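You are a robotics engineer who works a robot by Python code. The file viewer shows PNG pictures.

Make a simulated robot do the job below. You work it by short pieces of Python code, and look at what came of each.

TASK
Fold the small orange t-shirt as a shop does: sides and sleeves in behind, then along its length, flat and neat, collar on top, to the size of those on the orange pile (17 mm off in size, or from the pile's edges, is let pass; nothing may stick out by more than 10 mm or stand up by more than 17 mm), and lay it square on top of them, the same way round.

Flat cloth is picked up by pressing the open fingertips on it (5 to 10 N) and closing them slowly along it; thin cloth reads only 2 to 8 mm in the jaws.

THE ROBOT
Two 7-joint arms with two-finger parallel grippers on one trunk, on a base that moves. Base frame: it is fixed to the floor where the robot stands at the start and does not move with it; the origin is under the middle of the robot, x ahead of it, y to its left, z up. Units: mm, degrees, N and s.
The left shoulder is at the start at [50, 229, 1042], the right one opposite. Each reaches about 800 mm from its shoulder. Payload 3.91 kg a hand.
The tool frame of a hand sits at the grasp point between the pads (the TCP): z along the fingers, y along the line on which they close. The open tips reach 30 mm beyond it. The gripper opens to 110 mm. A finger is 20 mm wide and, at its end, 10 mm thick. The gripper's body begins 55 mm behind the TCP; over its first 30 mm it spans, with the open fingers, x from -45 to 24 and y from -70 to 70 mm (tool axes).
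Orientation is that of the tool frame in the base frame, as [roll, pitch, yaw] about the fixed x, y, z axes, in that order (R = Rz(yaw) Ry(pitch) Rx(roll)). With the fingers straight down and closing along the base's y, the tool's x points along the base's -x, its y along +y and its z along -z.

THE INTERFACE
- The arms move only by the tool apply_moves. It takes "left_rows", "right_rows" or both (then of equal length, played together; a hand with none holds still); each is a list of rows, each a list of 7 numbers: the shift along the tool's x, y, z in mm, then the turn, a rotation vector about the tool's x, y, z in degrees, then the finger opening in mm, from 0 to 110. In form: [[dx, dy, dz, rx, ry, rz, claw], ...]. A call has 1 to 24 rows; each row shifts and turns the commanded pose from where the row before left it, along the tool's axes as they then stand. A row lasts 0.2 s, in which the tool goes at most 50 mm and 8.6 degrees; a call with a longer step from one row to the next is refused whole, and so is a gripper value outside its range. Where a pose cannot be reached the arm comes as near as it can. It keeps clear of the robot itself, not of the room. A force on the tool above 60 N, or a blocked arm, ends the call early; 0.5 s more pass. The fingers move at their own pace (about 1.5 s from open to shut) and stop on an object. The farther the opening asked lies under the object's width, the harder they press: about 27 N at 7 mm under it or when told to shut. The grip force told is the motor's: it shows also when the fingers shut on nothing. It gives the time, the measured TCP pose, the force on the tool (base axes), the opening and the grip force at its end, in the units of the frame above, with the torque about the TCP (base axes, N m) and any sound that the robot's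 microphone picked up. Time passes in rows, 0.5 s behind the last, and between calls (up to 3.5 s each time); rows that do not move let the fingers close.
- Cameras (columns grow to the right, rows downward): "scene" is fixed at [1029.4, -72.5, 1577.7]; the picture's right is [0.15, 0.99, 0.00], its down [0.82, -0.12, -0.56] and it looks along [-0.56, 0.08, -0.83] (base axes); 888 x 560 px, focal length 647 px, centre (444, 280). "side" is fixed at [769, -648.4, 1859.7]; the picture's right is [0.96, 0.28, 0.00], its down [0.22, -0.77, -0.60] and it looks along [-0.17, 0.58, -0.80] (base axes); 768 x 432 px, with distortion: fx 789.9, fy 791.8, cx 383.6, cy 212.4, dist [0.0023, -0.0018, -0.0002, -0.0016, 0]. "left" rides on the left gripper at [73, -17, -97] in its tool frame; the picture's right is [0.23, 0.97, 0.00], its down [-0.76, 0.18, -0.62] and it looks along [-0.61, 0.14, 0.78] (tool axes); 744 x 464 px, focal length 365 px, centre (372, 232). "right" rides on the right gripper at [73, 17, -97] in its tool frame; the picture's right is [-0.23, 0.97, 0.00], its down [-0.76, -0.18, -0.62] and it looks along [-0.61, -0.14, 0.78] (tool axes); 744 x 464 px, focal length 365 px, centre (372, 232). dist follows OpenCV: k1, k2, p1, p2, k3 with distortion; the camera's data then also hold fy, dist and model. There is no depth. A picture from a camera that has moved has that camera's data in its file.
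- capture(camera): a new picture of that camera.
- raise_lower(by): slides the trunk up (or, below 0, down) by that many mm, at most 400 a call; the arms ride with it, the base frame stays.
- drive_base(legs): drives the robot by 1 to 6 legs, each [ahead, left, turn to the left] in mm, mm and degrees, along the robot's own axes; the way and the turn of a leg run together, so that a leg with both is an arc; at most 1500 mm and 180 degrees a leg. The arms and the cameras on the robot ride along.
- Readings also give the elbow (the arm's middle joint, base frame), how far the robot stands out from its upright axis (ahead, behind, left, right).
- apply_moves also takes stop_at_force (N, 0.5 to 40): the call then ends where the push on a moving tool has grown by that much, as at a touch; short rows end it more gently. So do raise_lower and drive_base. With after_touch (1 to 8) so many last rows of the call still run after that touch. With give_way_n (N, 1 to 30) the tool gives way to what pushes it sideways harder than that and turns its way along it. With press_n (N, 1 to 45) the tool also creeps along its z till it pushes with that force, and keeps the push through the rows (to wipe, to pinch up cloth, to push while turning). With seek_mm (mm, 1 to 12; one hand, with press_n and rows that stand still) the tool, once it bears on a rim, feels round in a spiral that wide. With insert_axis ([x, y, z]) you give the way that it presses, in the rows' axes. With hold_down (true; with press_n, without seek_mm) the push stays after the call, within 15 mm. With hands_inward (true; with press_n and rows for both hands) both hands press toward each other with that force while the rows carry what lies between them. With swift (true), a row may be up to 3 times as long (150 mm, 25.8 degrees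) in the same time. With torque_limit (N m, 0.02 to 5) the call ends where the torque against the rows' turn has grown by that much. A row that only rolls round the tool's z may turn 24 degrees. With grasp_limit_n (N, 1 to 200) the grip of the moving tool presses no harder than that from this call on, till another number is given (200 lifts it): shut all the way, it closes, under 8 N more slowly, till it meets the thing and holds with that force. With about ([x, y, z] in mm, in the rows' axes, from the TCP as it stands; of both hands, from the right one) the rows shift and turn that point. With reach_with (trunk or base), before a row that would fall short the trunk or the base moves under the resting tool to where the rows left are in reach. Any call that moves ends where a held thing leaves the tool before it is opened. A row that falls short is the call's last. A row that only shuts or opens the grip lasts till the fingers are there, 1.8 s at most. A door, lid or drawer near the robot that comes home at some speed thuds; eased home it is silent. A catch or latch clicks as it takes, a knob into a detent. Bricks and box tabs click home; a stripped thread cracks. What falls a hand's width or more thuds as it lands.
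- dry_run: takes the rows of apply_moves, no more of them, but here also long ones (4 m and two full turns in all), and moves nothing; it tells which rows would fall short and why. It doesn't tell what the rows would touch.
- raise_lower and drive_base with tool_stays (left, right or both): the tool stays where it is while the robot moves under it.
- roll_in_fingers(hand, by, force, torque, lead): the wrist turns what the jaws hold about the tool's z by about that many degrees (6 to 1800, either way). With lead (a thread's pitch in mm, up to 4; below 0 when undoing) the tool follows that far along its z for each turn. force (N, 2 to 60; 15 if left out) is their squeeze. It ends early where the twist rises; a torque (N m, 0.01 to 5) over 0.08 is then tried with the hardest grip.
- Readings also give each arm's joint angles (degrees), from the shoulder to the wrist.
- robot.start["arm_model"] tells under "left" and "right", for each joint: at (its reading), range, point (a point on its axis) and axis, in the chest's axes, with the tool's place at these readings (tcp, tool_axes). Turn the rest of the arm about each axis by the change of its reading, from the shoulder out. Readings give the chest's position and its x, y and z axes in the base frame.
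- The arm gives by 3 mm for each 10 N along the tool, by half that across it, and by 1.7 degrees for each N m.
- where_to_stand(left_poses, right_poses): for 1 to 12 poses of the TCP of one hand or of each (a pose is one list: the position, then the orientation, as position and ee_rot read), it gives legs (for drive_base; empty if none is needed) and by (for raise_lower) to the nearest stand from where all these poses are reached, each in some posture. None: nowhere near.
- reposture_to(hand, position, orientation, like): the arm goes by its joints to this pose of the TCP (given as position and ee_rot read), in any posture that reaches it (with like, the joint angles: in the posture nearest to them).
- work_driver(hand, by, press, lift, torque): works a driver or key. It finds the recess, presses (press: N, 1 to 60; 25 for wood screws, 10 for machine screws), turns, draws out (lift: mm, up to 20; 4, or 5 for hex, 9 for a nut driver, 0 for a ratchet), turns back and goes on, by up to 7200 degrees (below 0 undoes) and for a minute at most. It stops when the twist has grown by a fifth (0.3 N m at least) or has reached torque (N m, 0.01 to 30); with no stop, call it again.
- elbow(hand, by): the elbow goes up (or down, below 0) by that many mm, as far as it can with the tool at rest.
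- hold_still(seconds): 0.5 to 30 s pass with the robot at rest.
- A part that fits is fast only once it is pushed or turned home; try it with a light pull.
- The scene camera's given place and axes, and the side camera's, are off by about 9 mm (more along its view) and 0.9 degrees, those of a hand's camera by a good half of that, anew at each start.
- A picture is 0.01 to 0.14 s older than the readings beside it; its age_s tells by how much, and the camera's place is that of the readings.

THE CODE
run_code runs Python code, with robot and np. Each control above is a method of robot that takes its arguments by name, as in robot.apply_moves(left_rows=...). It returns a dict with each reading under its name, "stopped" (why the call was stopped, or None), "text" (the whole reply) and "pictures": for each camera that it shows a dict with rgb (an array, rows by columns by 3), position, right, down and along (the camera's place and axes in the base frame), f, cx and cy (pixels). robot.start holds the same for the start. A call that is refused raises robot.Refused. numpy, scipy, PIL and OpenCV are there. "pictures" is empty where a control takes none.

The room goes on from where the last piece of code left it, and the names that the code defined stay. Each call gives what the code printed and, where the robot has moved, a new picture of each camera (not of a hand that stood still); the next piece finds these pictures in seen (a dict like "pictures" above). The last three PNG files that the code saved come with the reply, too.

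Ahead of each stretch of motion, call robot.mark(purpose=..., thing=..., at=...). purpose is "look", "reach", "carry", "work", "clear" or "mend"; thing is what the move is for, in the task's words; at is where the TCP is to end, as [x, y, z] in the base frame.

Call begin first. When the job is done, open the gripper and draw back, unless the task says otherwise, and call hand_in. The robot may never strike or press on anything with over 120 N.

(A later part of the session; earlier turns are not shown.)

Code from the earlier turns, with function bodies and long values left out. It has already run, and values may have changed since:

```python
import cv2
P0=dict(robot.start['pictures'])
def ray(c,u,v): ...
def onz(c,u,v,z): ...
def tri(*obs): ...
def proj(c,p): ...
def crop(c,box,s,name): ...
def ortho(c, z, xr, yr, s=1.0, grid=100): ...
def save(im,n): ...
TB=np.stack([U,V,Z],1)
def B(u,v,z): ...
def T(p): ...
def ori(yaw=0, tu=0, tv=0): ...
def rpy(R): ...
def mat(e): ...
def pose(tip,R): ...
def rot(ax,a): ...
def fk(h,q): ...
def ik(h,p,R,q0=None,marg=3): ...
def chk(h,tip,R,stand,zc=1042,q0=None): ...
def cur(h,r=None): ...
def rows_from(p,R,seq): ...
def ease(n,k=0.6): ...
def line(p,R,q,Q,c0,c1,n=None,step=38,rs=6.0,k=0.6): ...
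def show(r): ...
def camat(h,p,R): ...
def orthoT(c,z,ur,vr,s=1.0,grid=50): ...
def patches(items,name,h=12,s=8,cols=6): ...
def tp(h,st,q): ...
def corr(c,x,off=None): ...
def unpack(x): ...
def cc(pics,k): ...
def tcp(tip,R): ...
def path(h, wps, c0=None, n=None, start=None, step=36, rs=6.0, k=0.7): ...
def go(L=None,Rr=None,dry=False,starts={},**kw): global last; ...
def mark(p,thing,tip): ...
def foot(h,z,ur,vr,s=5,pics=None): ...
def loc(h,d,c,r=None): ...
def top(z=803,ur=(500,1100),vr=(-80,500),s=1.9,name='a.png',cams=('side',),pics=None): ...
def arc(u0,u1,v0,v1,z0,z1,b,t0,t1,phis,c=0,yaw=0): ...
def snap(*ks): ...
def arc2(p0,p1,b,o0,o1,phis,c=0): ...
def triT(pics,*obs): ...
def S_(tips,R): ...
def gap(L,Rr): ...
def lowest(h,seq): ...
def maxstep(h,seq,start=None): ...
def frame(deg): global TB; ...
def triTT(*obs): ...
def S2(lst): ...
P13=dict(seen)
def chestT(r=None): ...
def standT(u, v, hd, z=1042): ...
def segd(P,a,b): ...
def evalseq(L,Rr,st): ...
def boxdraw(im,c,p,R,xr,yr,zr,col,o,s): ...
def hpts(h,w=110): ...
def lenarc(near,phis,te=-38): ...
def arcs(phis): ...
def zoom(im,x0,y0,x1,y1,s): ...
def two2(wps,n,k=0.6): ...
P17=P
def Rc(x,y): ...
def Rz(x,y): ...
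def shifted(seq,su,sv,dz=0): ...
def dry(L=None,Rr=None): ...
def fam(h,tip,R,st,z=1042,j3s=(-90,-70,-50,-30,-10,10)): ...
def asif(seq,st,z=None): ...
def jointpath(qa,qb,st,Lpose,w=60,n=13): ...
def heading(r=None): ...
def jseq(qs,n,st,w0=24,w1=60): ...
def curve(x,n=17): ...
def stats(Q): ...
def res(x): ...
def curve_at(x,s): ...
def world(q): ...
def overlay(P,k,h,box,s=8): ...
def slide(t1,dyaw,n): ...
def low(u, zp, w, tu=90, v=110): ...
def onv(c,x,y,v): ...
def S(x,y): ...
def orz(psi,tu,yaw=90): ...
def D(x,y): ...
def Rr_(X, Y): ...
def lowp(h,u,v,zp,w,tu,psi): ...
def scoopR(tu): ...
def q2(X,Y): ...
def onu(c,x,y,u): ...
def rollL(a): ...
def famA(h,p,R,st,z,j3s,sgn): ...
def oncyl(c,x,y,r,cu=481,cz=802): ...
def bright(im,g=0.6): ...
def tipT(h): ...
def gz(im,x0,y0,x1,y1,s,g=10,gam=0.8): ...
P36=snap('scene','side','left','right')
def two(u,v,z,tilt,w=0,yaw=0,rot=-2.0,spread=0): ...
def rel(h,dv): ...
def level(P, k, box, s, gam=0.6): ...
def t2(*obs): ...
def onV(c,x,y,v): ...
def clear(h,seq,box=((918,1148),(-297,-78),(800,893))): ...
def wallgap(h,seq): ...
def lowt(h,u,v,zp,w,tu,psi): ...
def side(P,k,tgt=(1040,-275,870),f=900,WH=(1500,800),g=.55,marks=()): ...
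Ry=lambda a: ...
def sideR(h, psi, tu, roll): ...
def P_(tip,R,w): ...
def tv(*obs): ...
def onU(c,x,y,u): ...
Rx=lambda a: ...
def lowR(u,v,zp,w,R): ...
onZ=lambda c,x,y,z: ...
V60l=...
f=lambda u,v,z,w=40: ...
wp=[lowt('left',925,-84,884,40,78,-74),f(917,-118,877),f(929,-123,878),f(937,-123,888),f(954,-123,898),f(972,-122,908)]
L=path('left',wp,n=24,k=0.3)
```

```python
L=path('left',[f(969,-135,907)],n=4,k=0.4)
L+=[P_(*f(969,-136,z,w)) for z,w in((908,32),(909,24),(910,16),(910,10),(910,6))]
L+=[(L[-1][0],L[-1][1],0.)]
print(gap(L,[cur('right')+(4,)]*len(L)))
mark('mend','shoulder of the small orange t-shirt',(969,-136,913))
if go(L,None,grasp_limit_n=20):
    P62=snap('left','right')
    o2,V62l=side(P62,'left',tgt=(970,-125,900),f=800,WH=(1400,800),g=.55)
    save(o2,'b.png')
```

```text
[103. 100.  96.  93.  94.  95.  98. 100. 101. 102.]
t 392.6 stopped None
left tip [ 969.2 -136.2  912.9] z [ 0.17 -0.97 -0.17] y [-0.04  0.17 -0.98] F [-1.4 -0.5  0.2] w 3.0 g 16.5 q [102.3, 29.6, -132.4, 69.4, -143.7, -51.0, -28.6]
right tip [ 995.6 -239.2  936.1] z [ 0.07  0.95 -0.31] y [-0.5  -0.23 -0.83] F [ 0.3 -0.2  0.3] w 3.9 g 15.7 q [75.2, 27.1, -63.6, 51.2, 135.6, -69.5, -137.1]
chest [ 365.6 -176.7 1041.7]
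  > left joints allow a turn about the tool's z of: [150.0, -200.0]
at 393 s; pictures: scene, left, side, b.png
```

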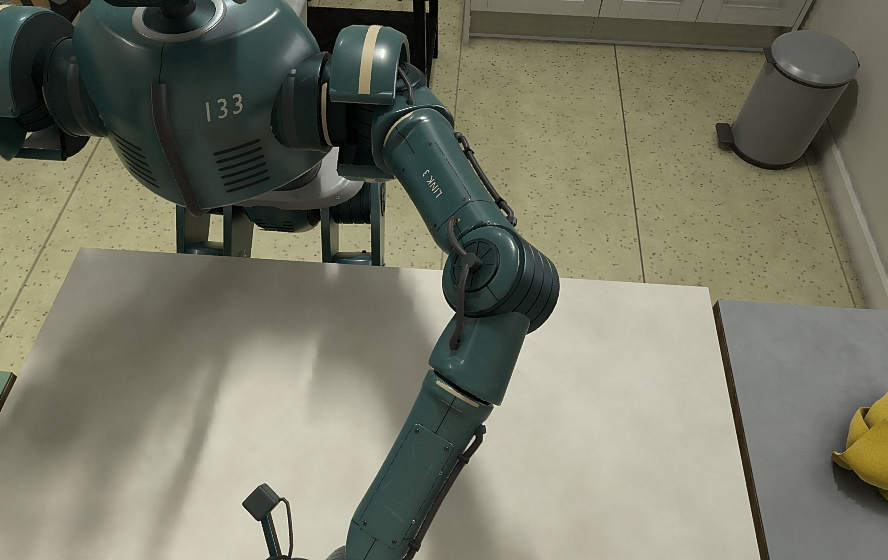

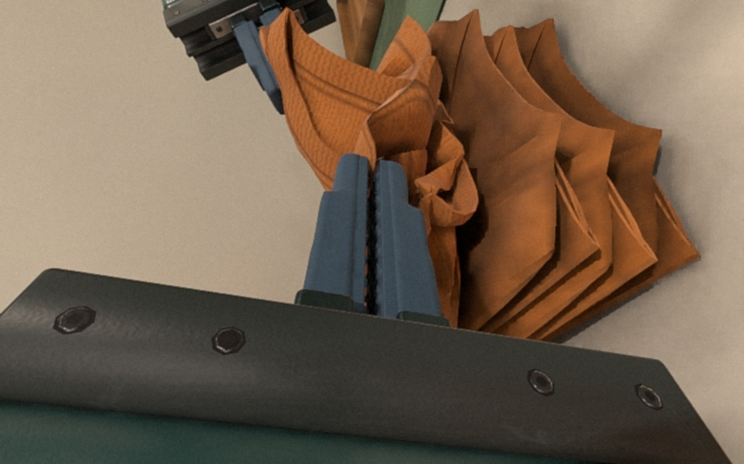

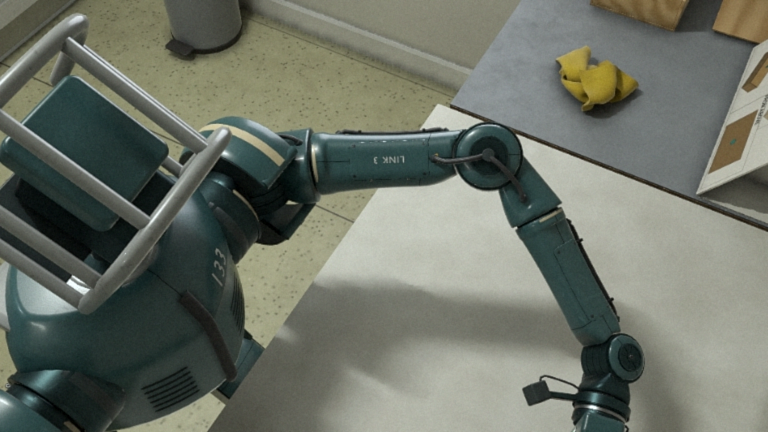

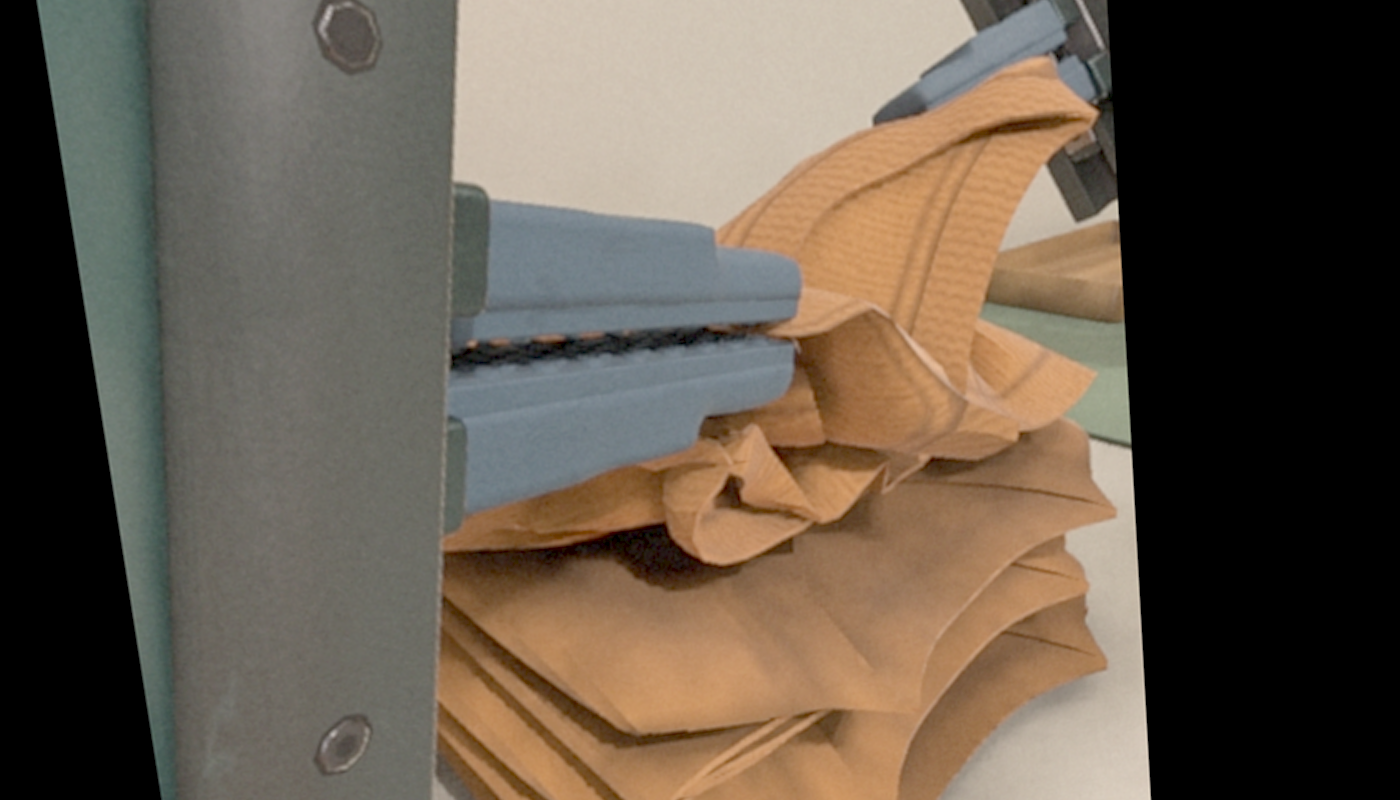

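```python
def strip(u,v,z,al,psi=78,tu=80,half=71,lead=18,w=0):
    d=np.array([-np.cos(np.radians(al)),0,np.sin(np.radians(al))]);C=np.array([u,v,z],float)
    return {'left':(C+lead*d+[0,half,0],sideR('left',psi,tu,al),w),'right':(C-lead*d+[0,-half,0],sideR('right',psi,tu,al),w)}
wp=[strip(985,-182,960,30,half=64),strip(1000,-180,1020,55,psi=74,half=68),strip(990,-178,1110,78,psi=72,half=70),strip(955,-178,1200,88,psi=75),strip(905,-178,1280,90)]
L=path('left',[x['left'] for x in wp],c0=0,n=24,k=0.5);Rr=path('right',[x['right'] for x in wp],c0=0,n=24,k=0.5)
print(gap(L,Rr),maxstep('left',L) if False else '')
mark('mend','small orange t-shirt',(905,-178,1280))
if go(L,Rr): P63=snap('scene','side','left','right')
```

```text
[106. 109. 113. 116. 119. 122. 125. 127. 128. 128. 128. 128. 129. 129. 130. 131. 132. 134. 135. 136. 137. 138. 138. 139.] 
t 397.9 stopped None
left tip [ 903.3 -107.2 1297.6] z [ 0.2  -0.96 -0.18] y [-0.98 -0.21 -0.  ] F [-1.4 -0.6 -0.4] w 3.0 g 16.0 q [147.5, 28.9, -138.8, 65.8, -149.8, -61.6, 107.4]
right tip [ 904.8 -250.5 1261.9] z [ 0.2   0.96 -0.17] y [-0.98  0.2   0.  ] F [-0.1 -0.3 -0.4] w 3.9 g 15.4 q [105.6, 38.9, -64.6, 71.7, 140.5, -61.5, -37.4]
chest [ 365.7 -176.9 1041.9]
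  > left joints allow a turn about the tool's z of: [280.0, -70.0]
  > right joints allow a turn about the tool's z of: [220.0, -140.0]
at 399 s; pictures: scene, right, left, side
```

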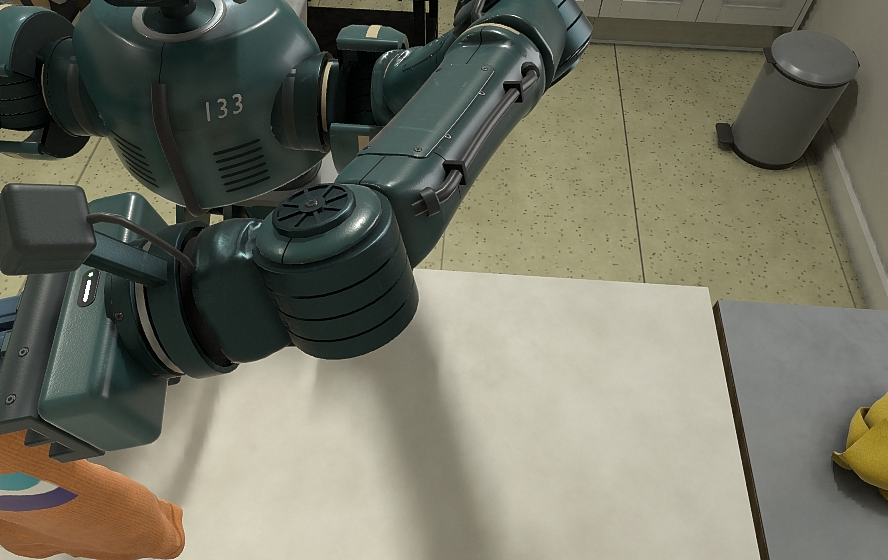

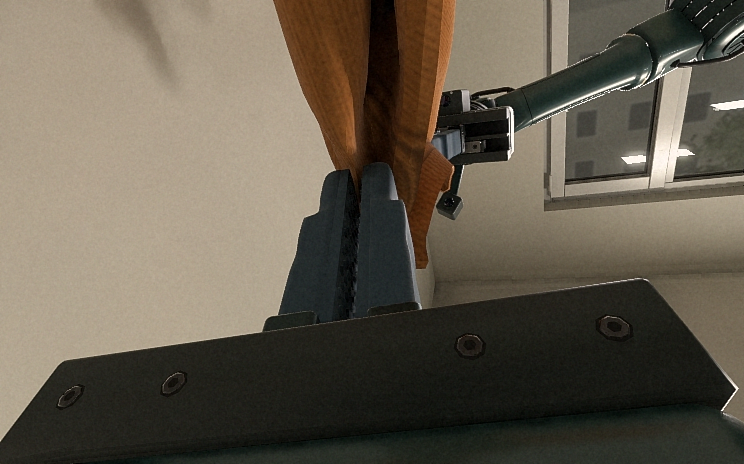

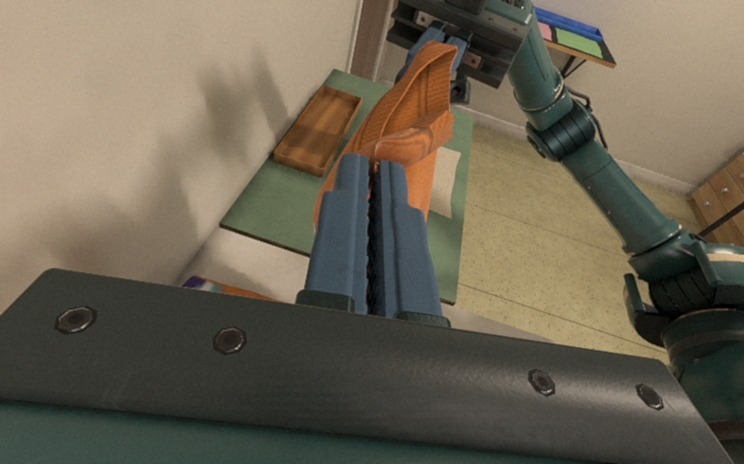

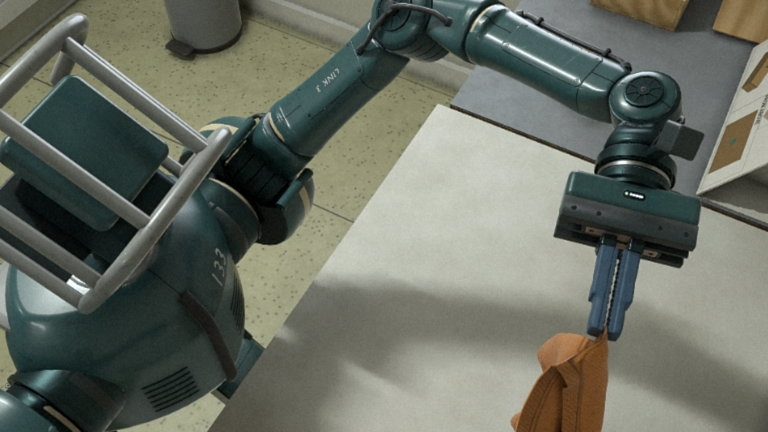

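```python
mark('mend','small orange t-shirt',(745,125,1280))
last=robot.drive_base(legs=[[-160,302,0]]);show(last);print(heading())
P64=snap('scene','side','left','right')
```

```text
t 402.5 stopped None
left tip [ 746.6  190.2 1297.3] z [ 0.2  -0.96 -0.18] y [-0.98 -0.2  -0.  ] F [-1.4 -0.8 -0.4] w 3.0 g 16.2 q [147.4, 28.8, -138.8, 65.8, -149.7, -61.6, 107.4]
right tip [ 746.4   47.6 1262.1] z [ 0.21  0.96 -0.17] y [-0.98  0.21  0.  ] F [-0.1 -0.3 -0.1] w 3.9 g 15.1 q [105.6, 38.9, -64.5, 71.7, 140.5, -61.4, -37.4]
chest [ 208.3  125.5 1042. ]
-0.5789620013119747
at 404 s; pictures: scene, right, left, side
```

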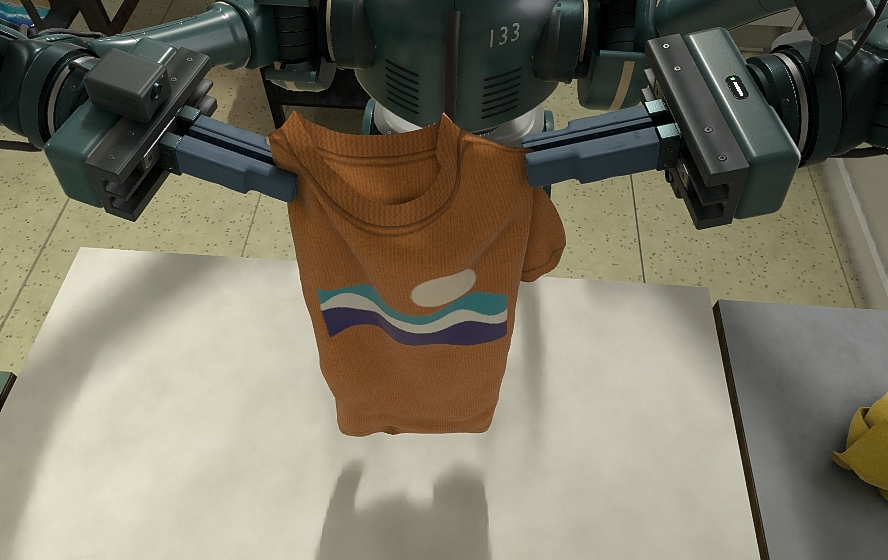

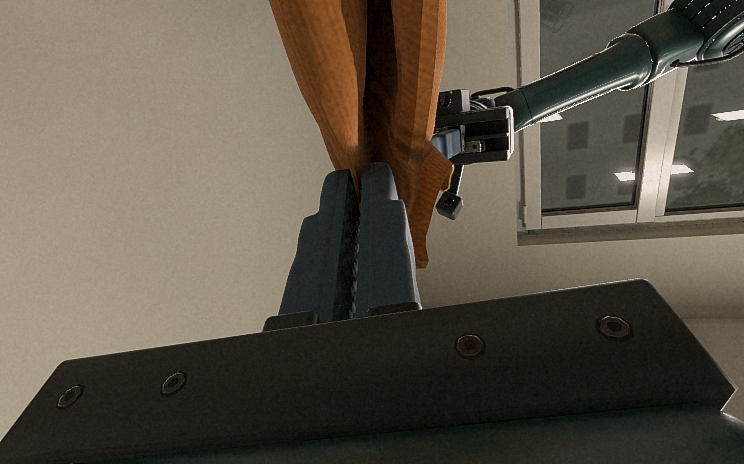

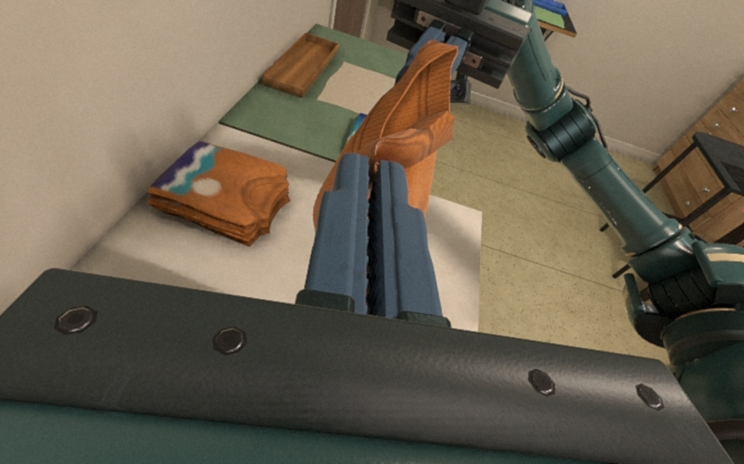

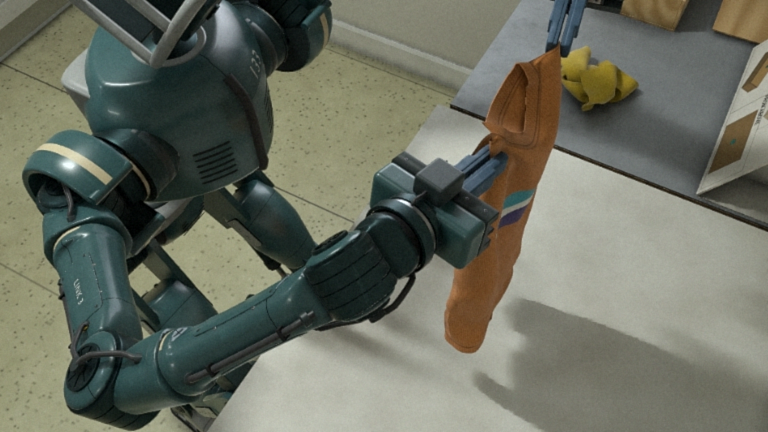

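```python
def tclear(h,seq):
    out=[]
    for p,R,w in seq:
        q=(hpts(h,w)@R.T+p)@TB;d=np.maximum(np.maximum(481-q[:,0],q[:,2]-800),772-q[:,2]);out.append(d.min())
    return np.array(out).round()
def both(wp,n,k=0.5,start=None,c0=0):
    return [path(h,[x[h] for x in wp],c0=c0,n=n,k=k,start=start and start[i]) for i,h in enumerate(('left','right'))]
def S1(x,h): return P_(*x[h])
VC=122
w1=[strip(520,VC,1235,90),strip(462,VC,1130,90),strip(460,VC,930,95)]
w2=[strip(500,VC,895,130),strip(600,VC,875,155,tu=74),strip(730,VC,850,165,tu=66),strip(832,VC,815,170,tu=58)]
print(dry([S1(x,'left') for x in w1+w2],[S1(x,'right') for x in w1+w2]))
for h in('left','right'): print(tclear(h,[S1(x,h) for x in w1+w2]))
```

```text
left hand would fall short: row 1, 2, 3, 4 (row 1: joint 1, 5 at its end (1 is at the shoulder); short by 60.0 mm and 0.0 degrees; another posture of the arm reaches the last pose; with reach_with the robot looks for a place from which the rows are in reach)
right hand would fall short: row 2, 3, 4, 5 (row 2: joint 4 at its end (1 is at the shoulder); short by 28.0 mm and 0.0 degrees; another posture of the arm reaches the last pose; with reach_with the robot looks for a place from which the rows are in reach)
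[424. 319. 117.  62.  37.  24.   3.]
[340. 235.  56.  35.  22.  14.  -3.]
at 405 s; pictures: scene, side
```

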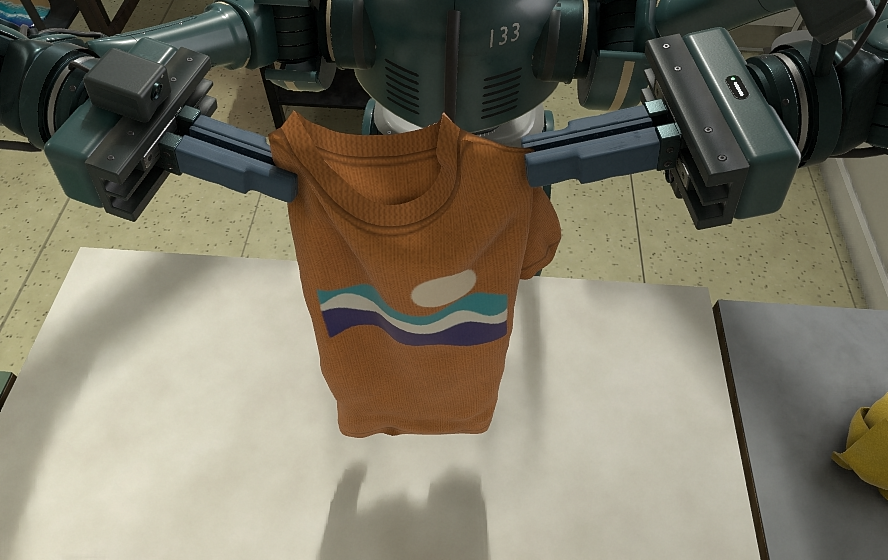

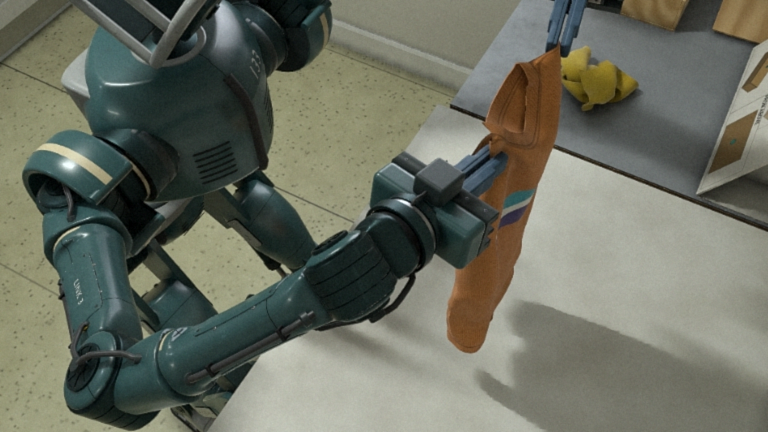

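```python
import inspect
P65=snap('scene','side','left','right')
save(P65['scene']['rgb'],'a.png');save(P65['side']['rgb'],'b.png')
save(np.vstack([bright(P65['left']['rgb'],.7),bright(P65['right']['rgb'],.7)]),'c.png')
show(last)
```

```text
t 402.5 stopped None
left tip [ 746.6  190.2 1297.3] z [ 0.2  -0.96 -0.18] y [-0.98 -0.2  -0.  ] F [-1.4 -0.8 -0.4] w 3.0 g 16.2 q [147.4, 28.8, -138.8, 65.8, -149.7, -61.6, 107.4]
right tip [ 746.4   47.6 1262.1] z [ 0.21  0.96 -0.17] y [-0.98  0.21  0.  ] F [-0.1 -0.3 -0.1] w 3.9 g 15.1 q [105.6, 38.9, -64.5, 71.7, 140.5, -61.4, -37.4]
chest [ 208.3  125.5 1042. ]
at 405 s; pictures: a.png, b.png, c.png
```

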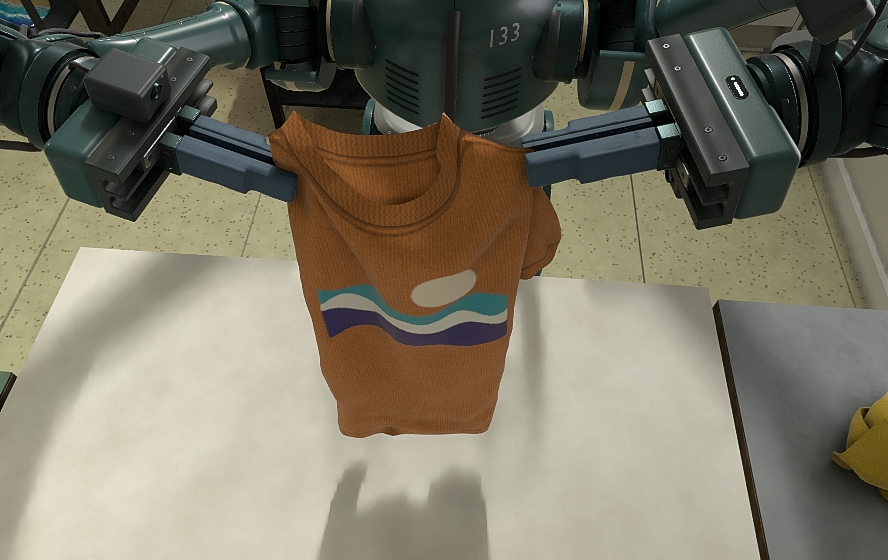

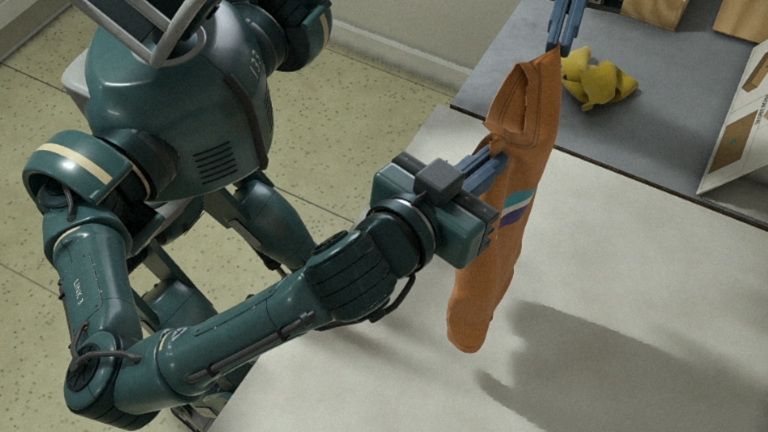

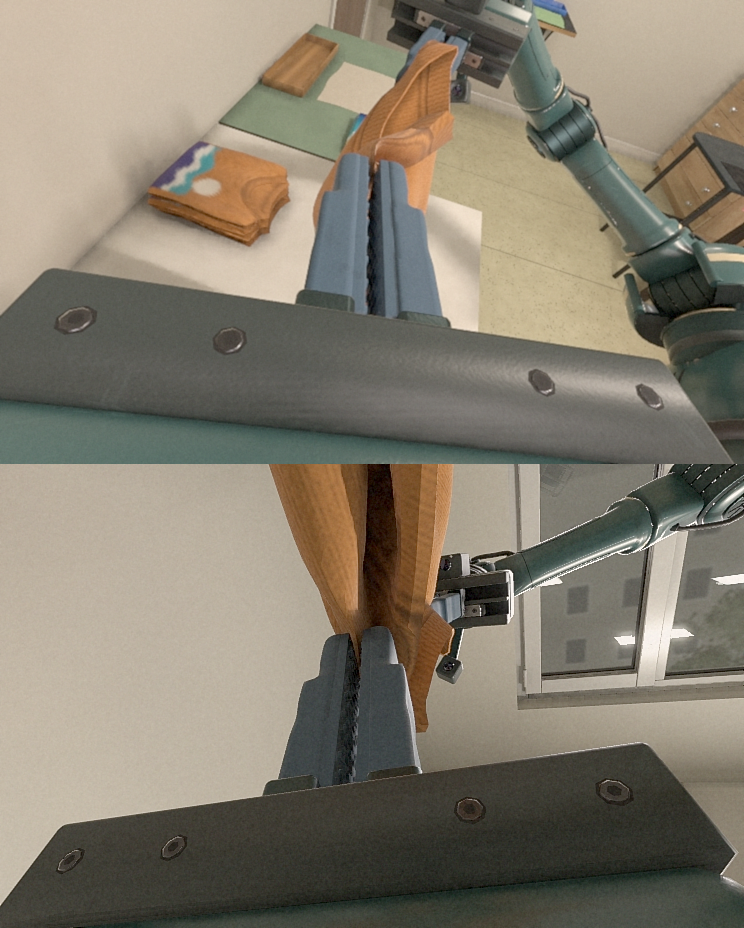

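```python
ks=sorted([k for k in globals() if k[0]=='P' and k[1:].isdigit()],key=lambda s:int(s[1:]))
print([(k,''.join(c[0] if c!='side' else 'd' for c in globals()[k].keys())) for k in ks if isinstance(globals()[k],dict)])
ims=[]
for k in ks:
    P=globals()[k]
    if isinstance(P,dict) and 'scene' in P:
        im=cv2.resize(P['scene']['rgb'],(355,224)).copy();cv2.putText(im,k,(5,20),cv2.FONT_HERSHEY_SIMPLEX,.7,(255,0,0),2);ims.append(im)
print(len(ims))
def tile(ims,n):
    ims=list(ims)+[np.zeros_like(ims[0])]*((-len(ims))%n)
    return np.vstack([np.hstack(ims[i:i+n]) for i in range(0,len(ims),n)])
save(tile(ims[:25],5),'a.png');save(tile(ims[25:50],5),'b.png')
save(orthoT(cc(P0,'side'),802,(430,1000),(-350,550),1.2),'c.png')
```

```text
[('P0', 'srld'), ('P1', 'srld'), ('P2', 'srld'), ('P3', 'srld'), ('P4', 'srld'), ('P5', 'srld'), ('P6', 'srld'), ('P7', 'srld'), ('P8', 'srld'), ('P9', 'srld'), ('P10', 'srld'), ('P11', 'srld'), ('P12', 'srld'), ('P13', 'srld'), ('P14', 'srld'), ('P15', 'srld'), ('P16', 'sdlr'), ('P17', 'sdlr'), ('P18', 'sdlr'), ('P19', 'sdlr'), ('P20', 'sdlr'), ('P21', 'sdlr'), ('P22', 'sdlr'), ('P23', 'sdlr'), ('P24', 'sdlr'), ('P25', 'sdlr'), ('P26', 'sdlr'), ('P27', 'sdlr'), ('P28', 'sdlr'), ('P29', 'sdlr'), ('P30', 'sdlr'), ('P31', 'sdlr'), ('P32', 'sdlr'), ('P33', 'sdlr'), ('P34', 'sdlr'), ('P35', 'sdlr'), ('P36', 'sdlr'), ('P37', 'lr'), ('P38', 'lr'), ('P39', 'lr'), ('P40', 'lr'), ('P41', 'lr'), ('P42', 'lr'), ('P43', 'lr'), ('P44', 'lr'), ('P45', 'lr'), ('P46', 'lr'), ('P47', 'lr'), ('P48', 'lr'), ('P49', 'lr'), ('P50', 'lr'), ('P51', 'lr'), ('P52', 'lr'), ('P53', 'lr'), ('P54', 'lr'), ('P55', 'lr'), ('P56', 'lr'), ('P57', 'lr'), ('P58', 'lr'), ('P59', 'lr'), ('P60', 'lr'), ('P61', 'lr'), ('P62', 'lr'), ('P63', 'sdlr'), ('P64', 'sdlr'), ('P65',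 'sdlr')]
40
at 405 s; pictures: a.png, b.png, c.png
```

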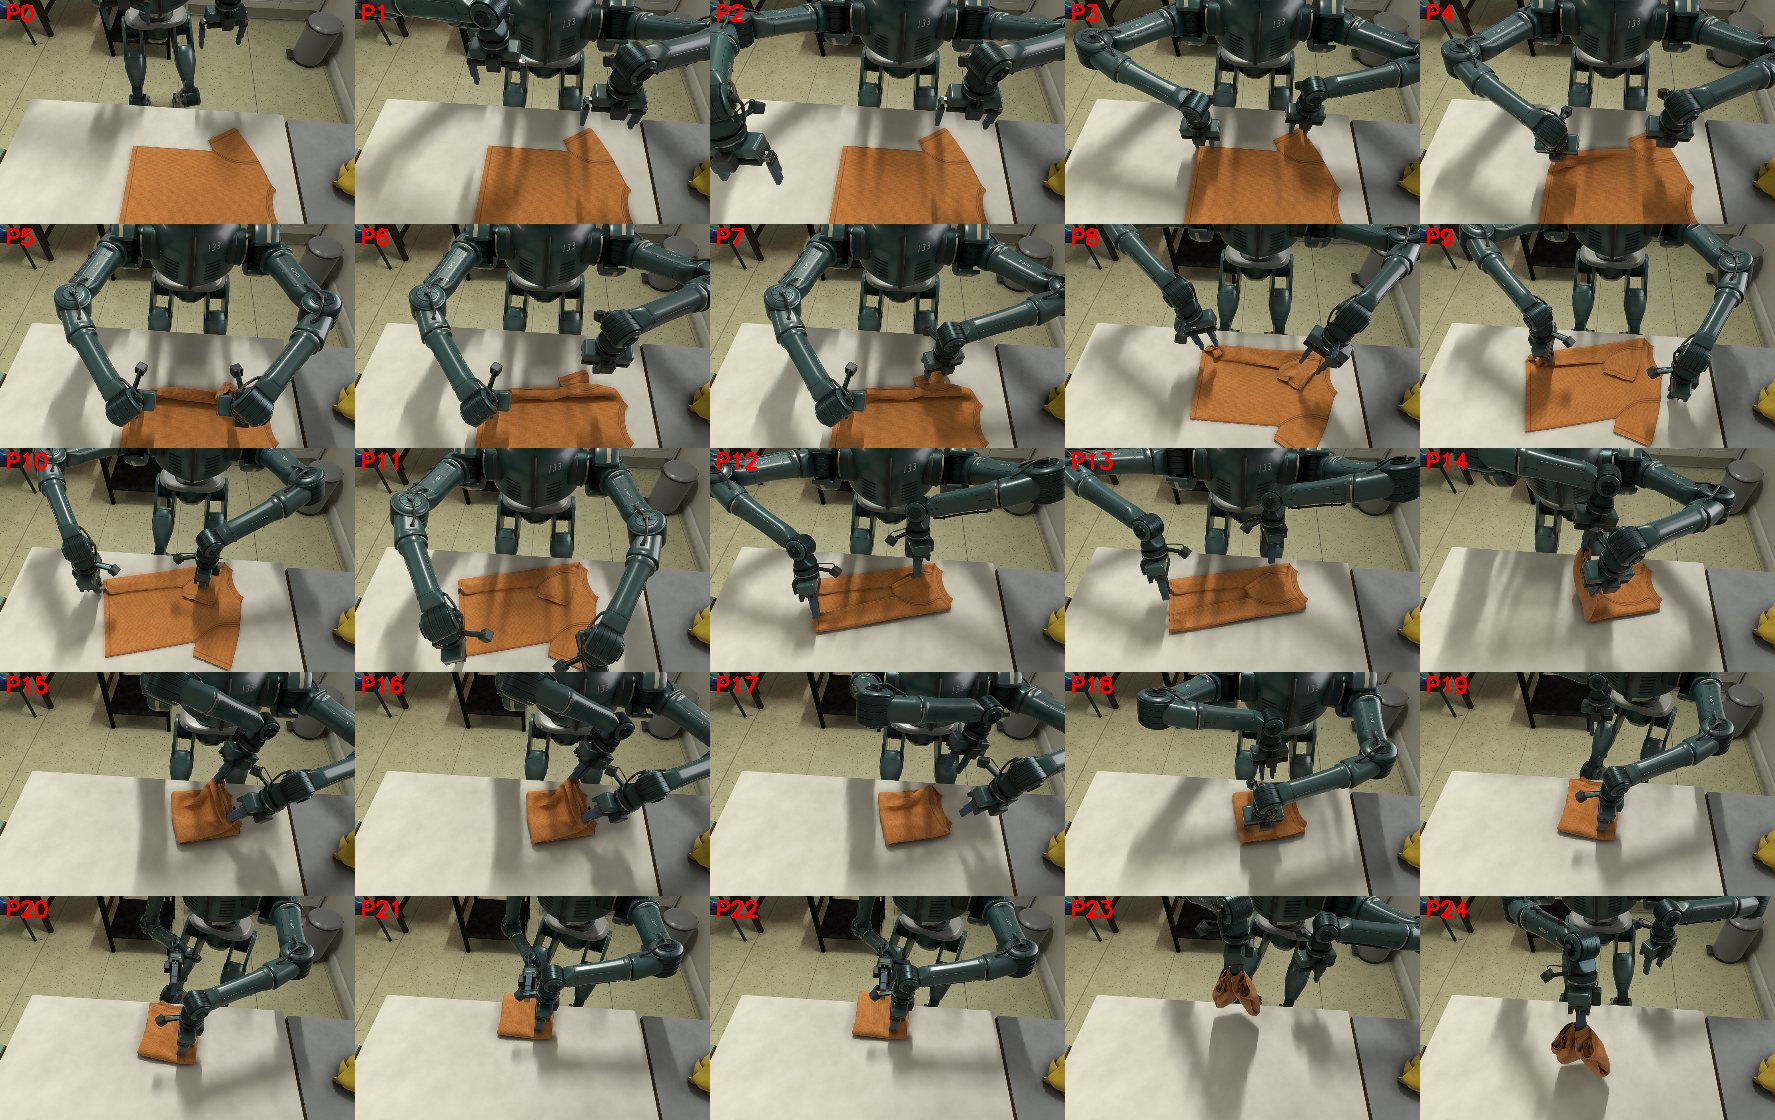

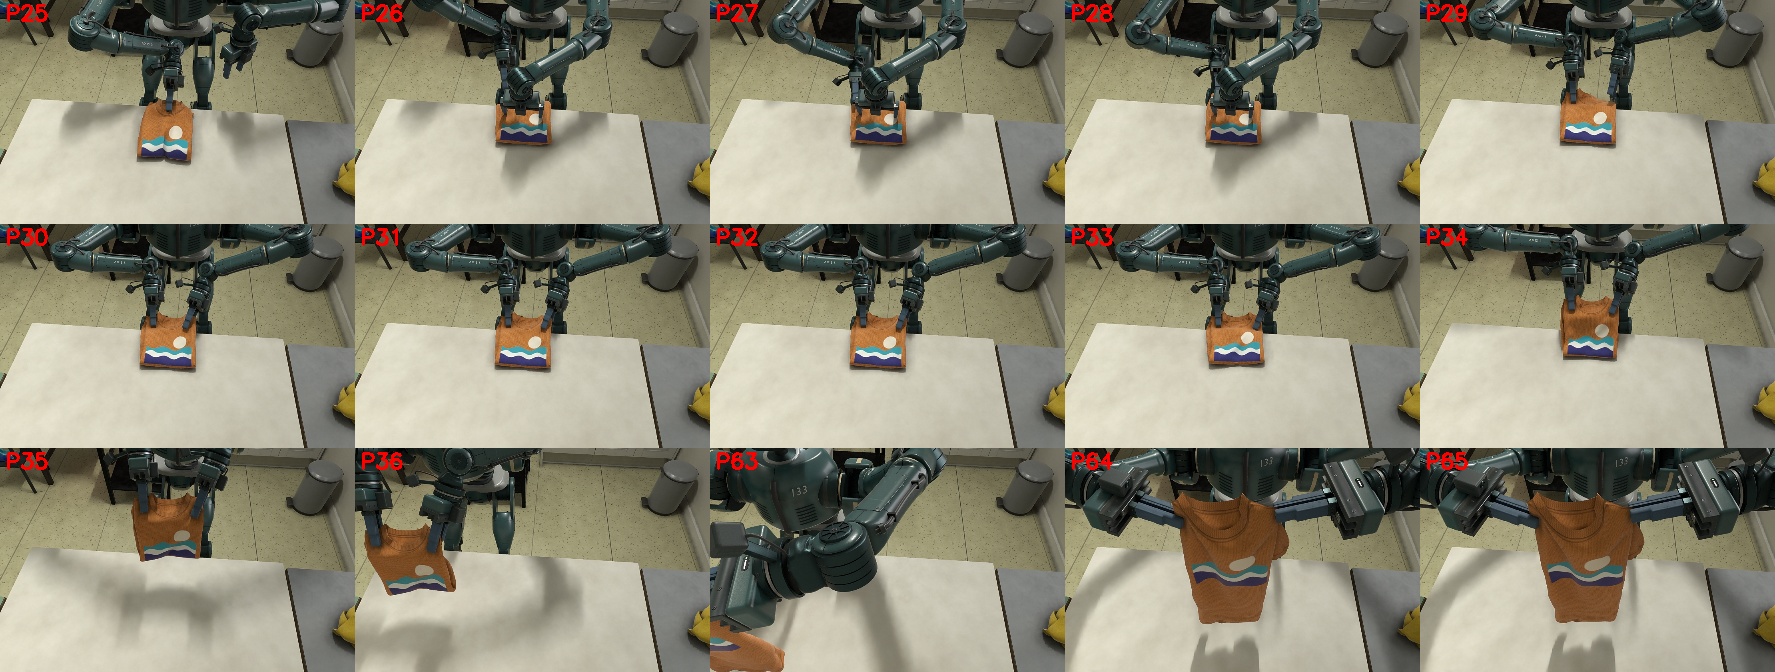

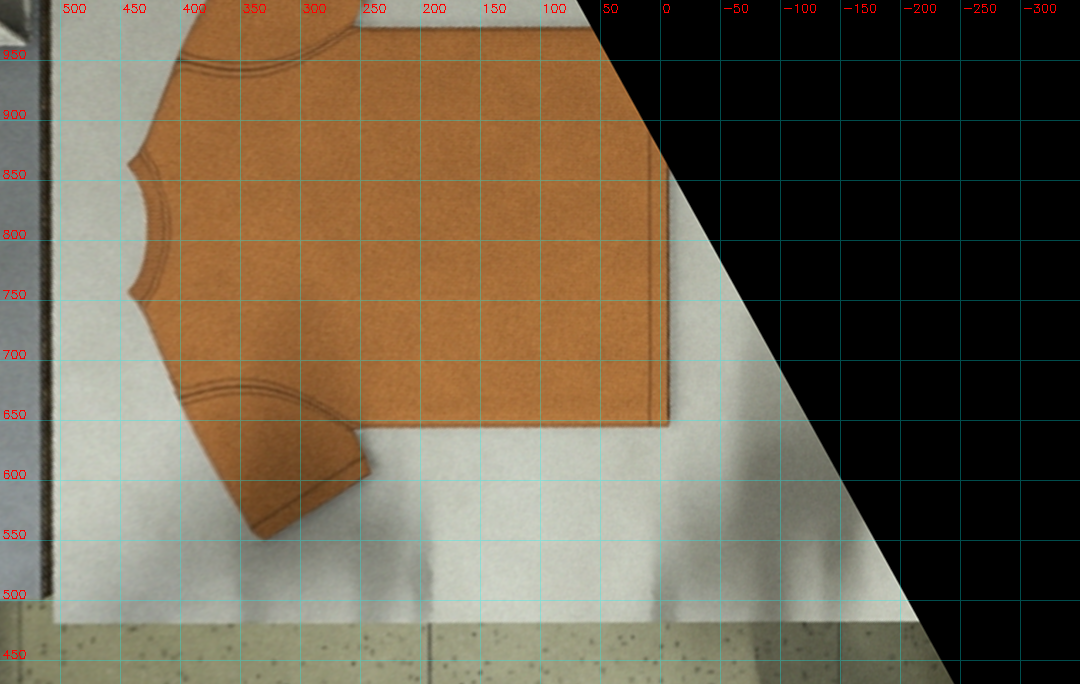

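```python
def lab(im,t):
    im=im.copy();cv2.putText(im,t,(10,im.shape[0]-10),cv2.FONT_HERSHEY_SIMPLEX,.8,(0,0,255),2);return im
save(np.vstack([lab(orthoT(cc(P13,'scene'),810,(470,800),(-100,450),2.2),'P13'),lab(orthoT(cc(P17,'scene'),818,(470,800),(-100,450),2.2),'P17')]),'a.png')
save(tile([lab(orthoT(cc(globals()[k],'scene'),820,(400,720),(-30,290),1.8),k) for k in('P25','P29','P30','P32','P33','P34')],3),'b.png')
save(tile([lab(bright(globals()[k][c]['rgb'],.7),k+c) for k in('P34','P35','P36') for c in('side','scene') if c=='side']+[lab(cv2.resize(bright(P36['right']['rgb'],.7),(768,432)),'P36r')],2),'c.png')
```

```text
at 405 s; pictures: a.png, b.png, c.png
```

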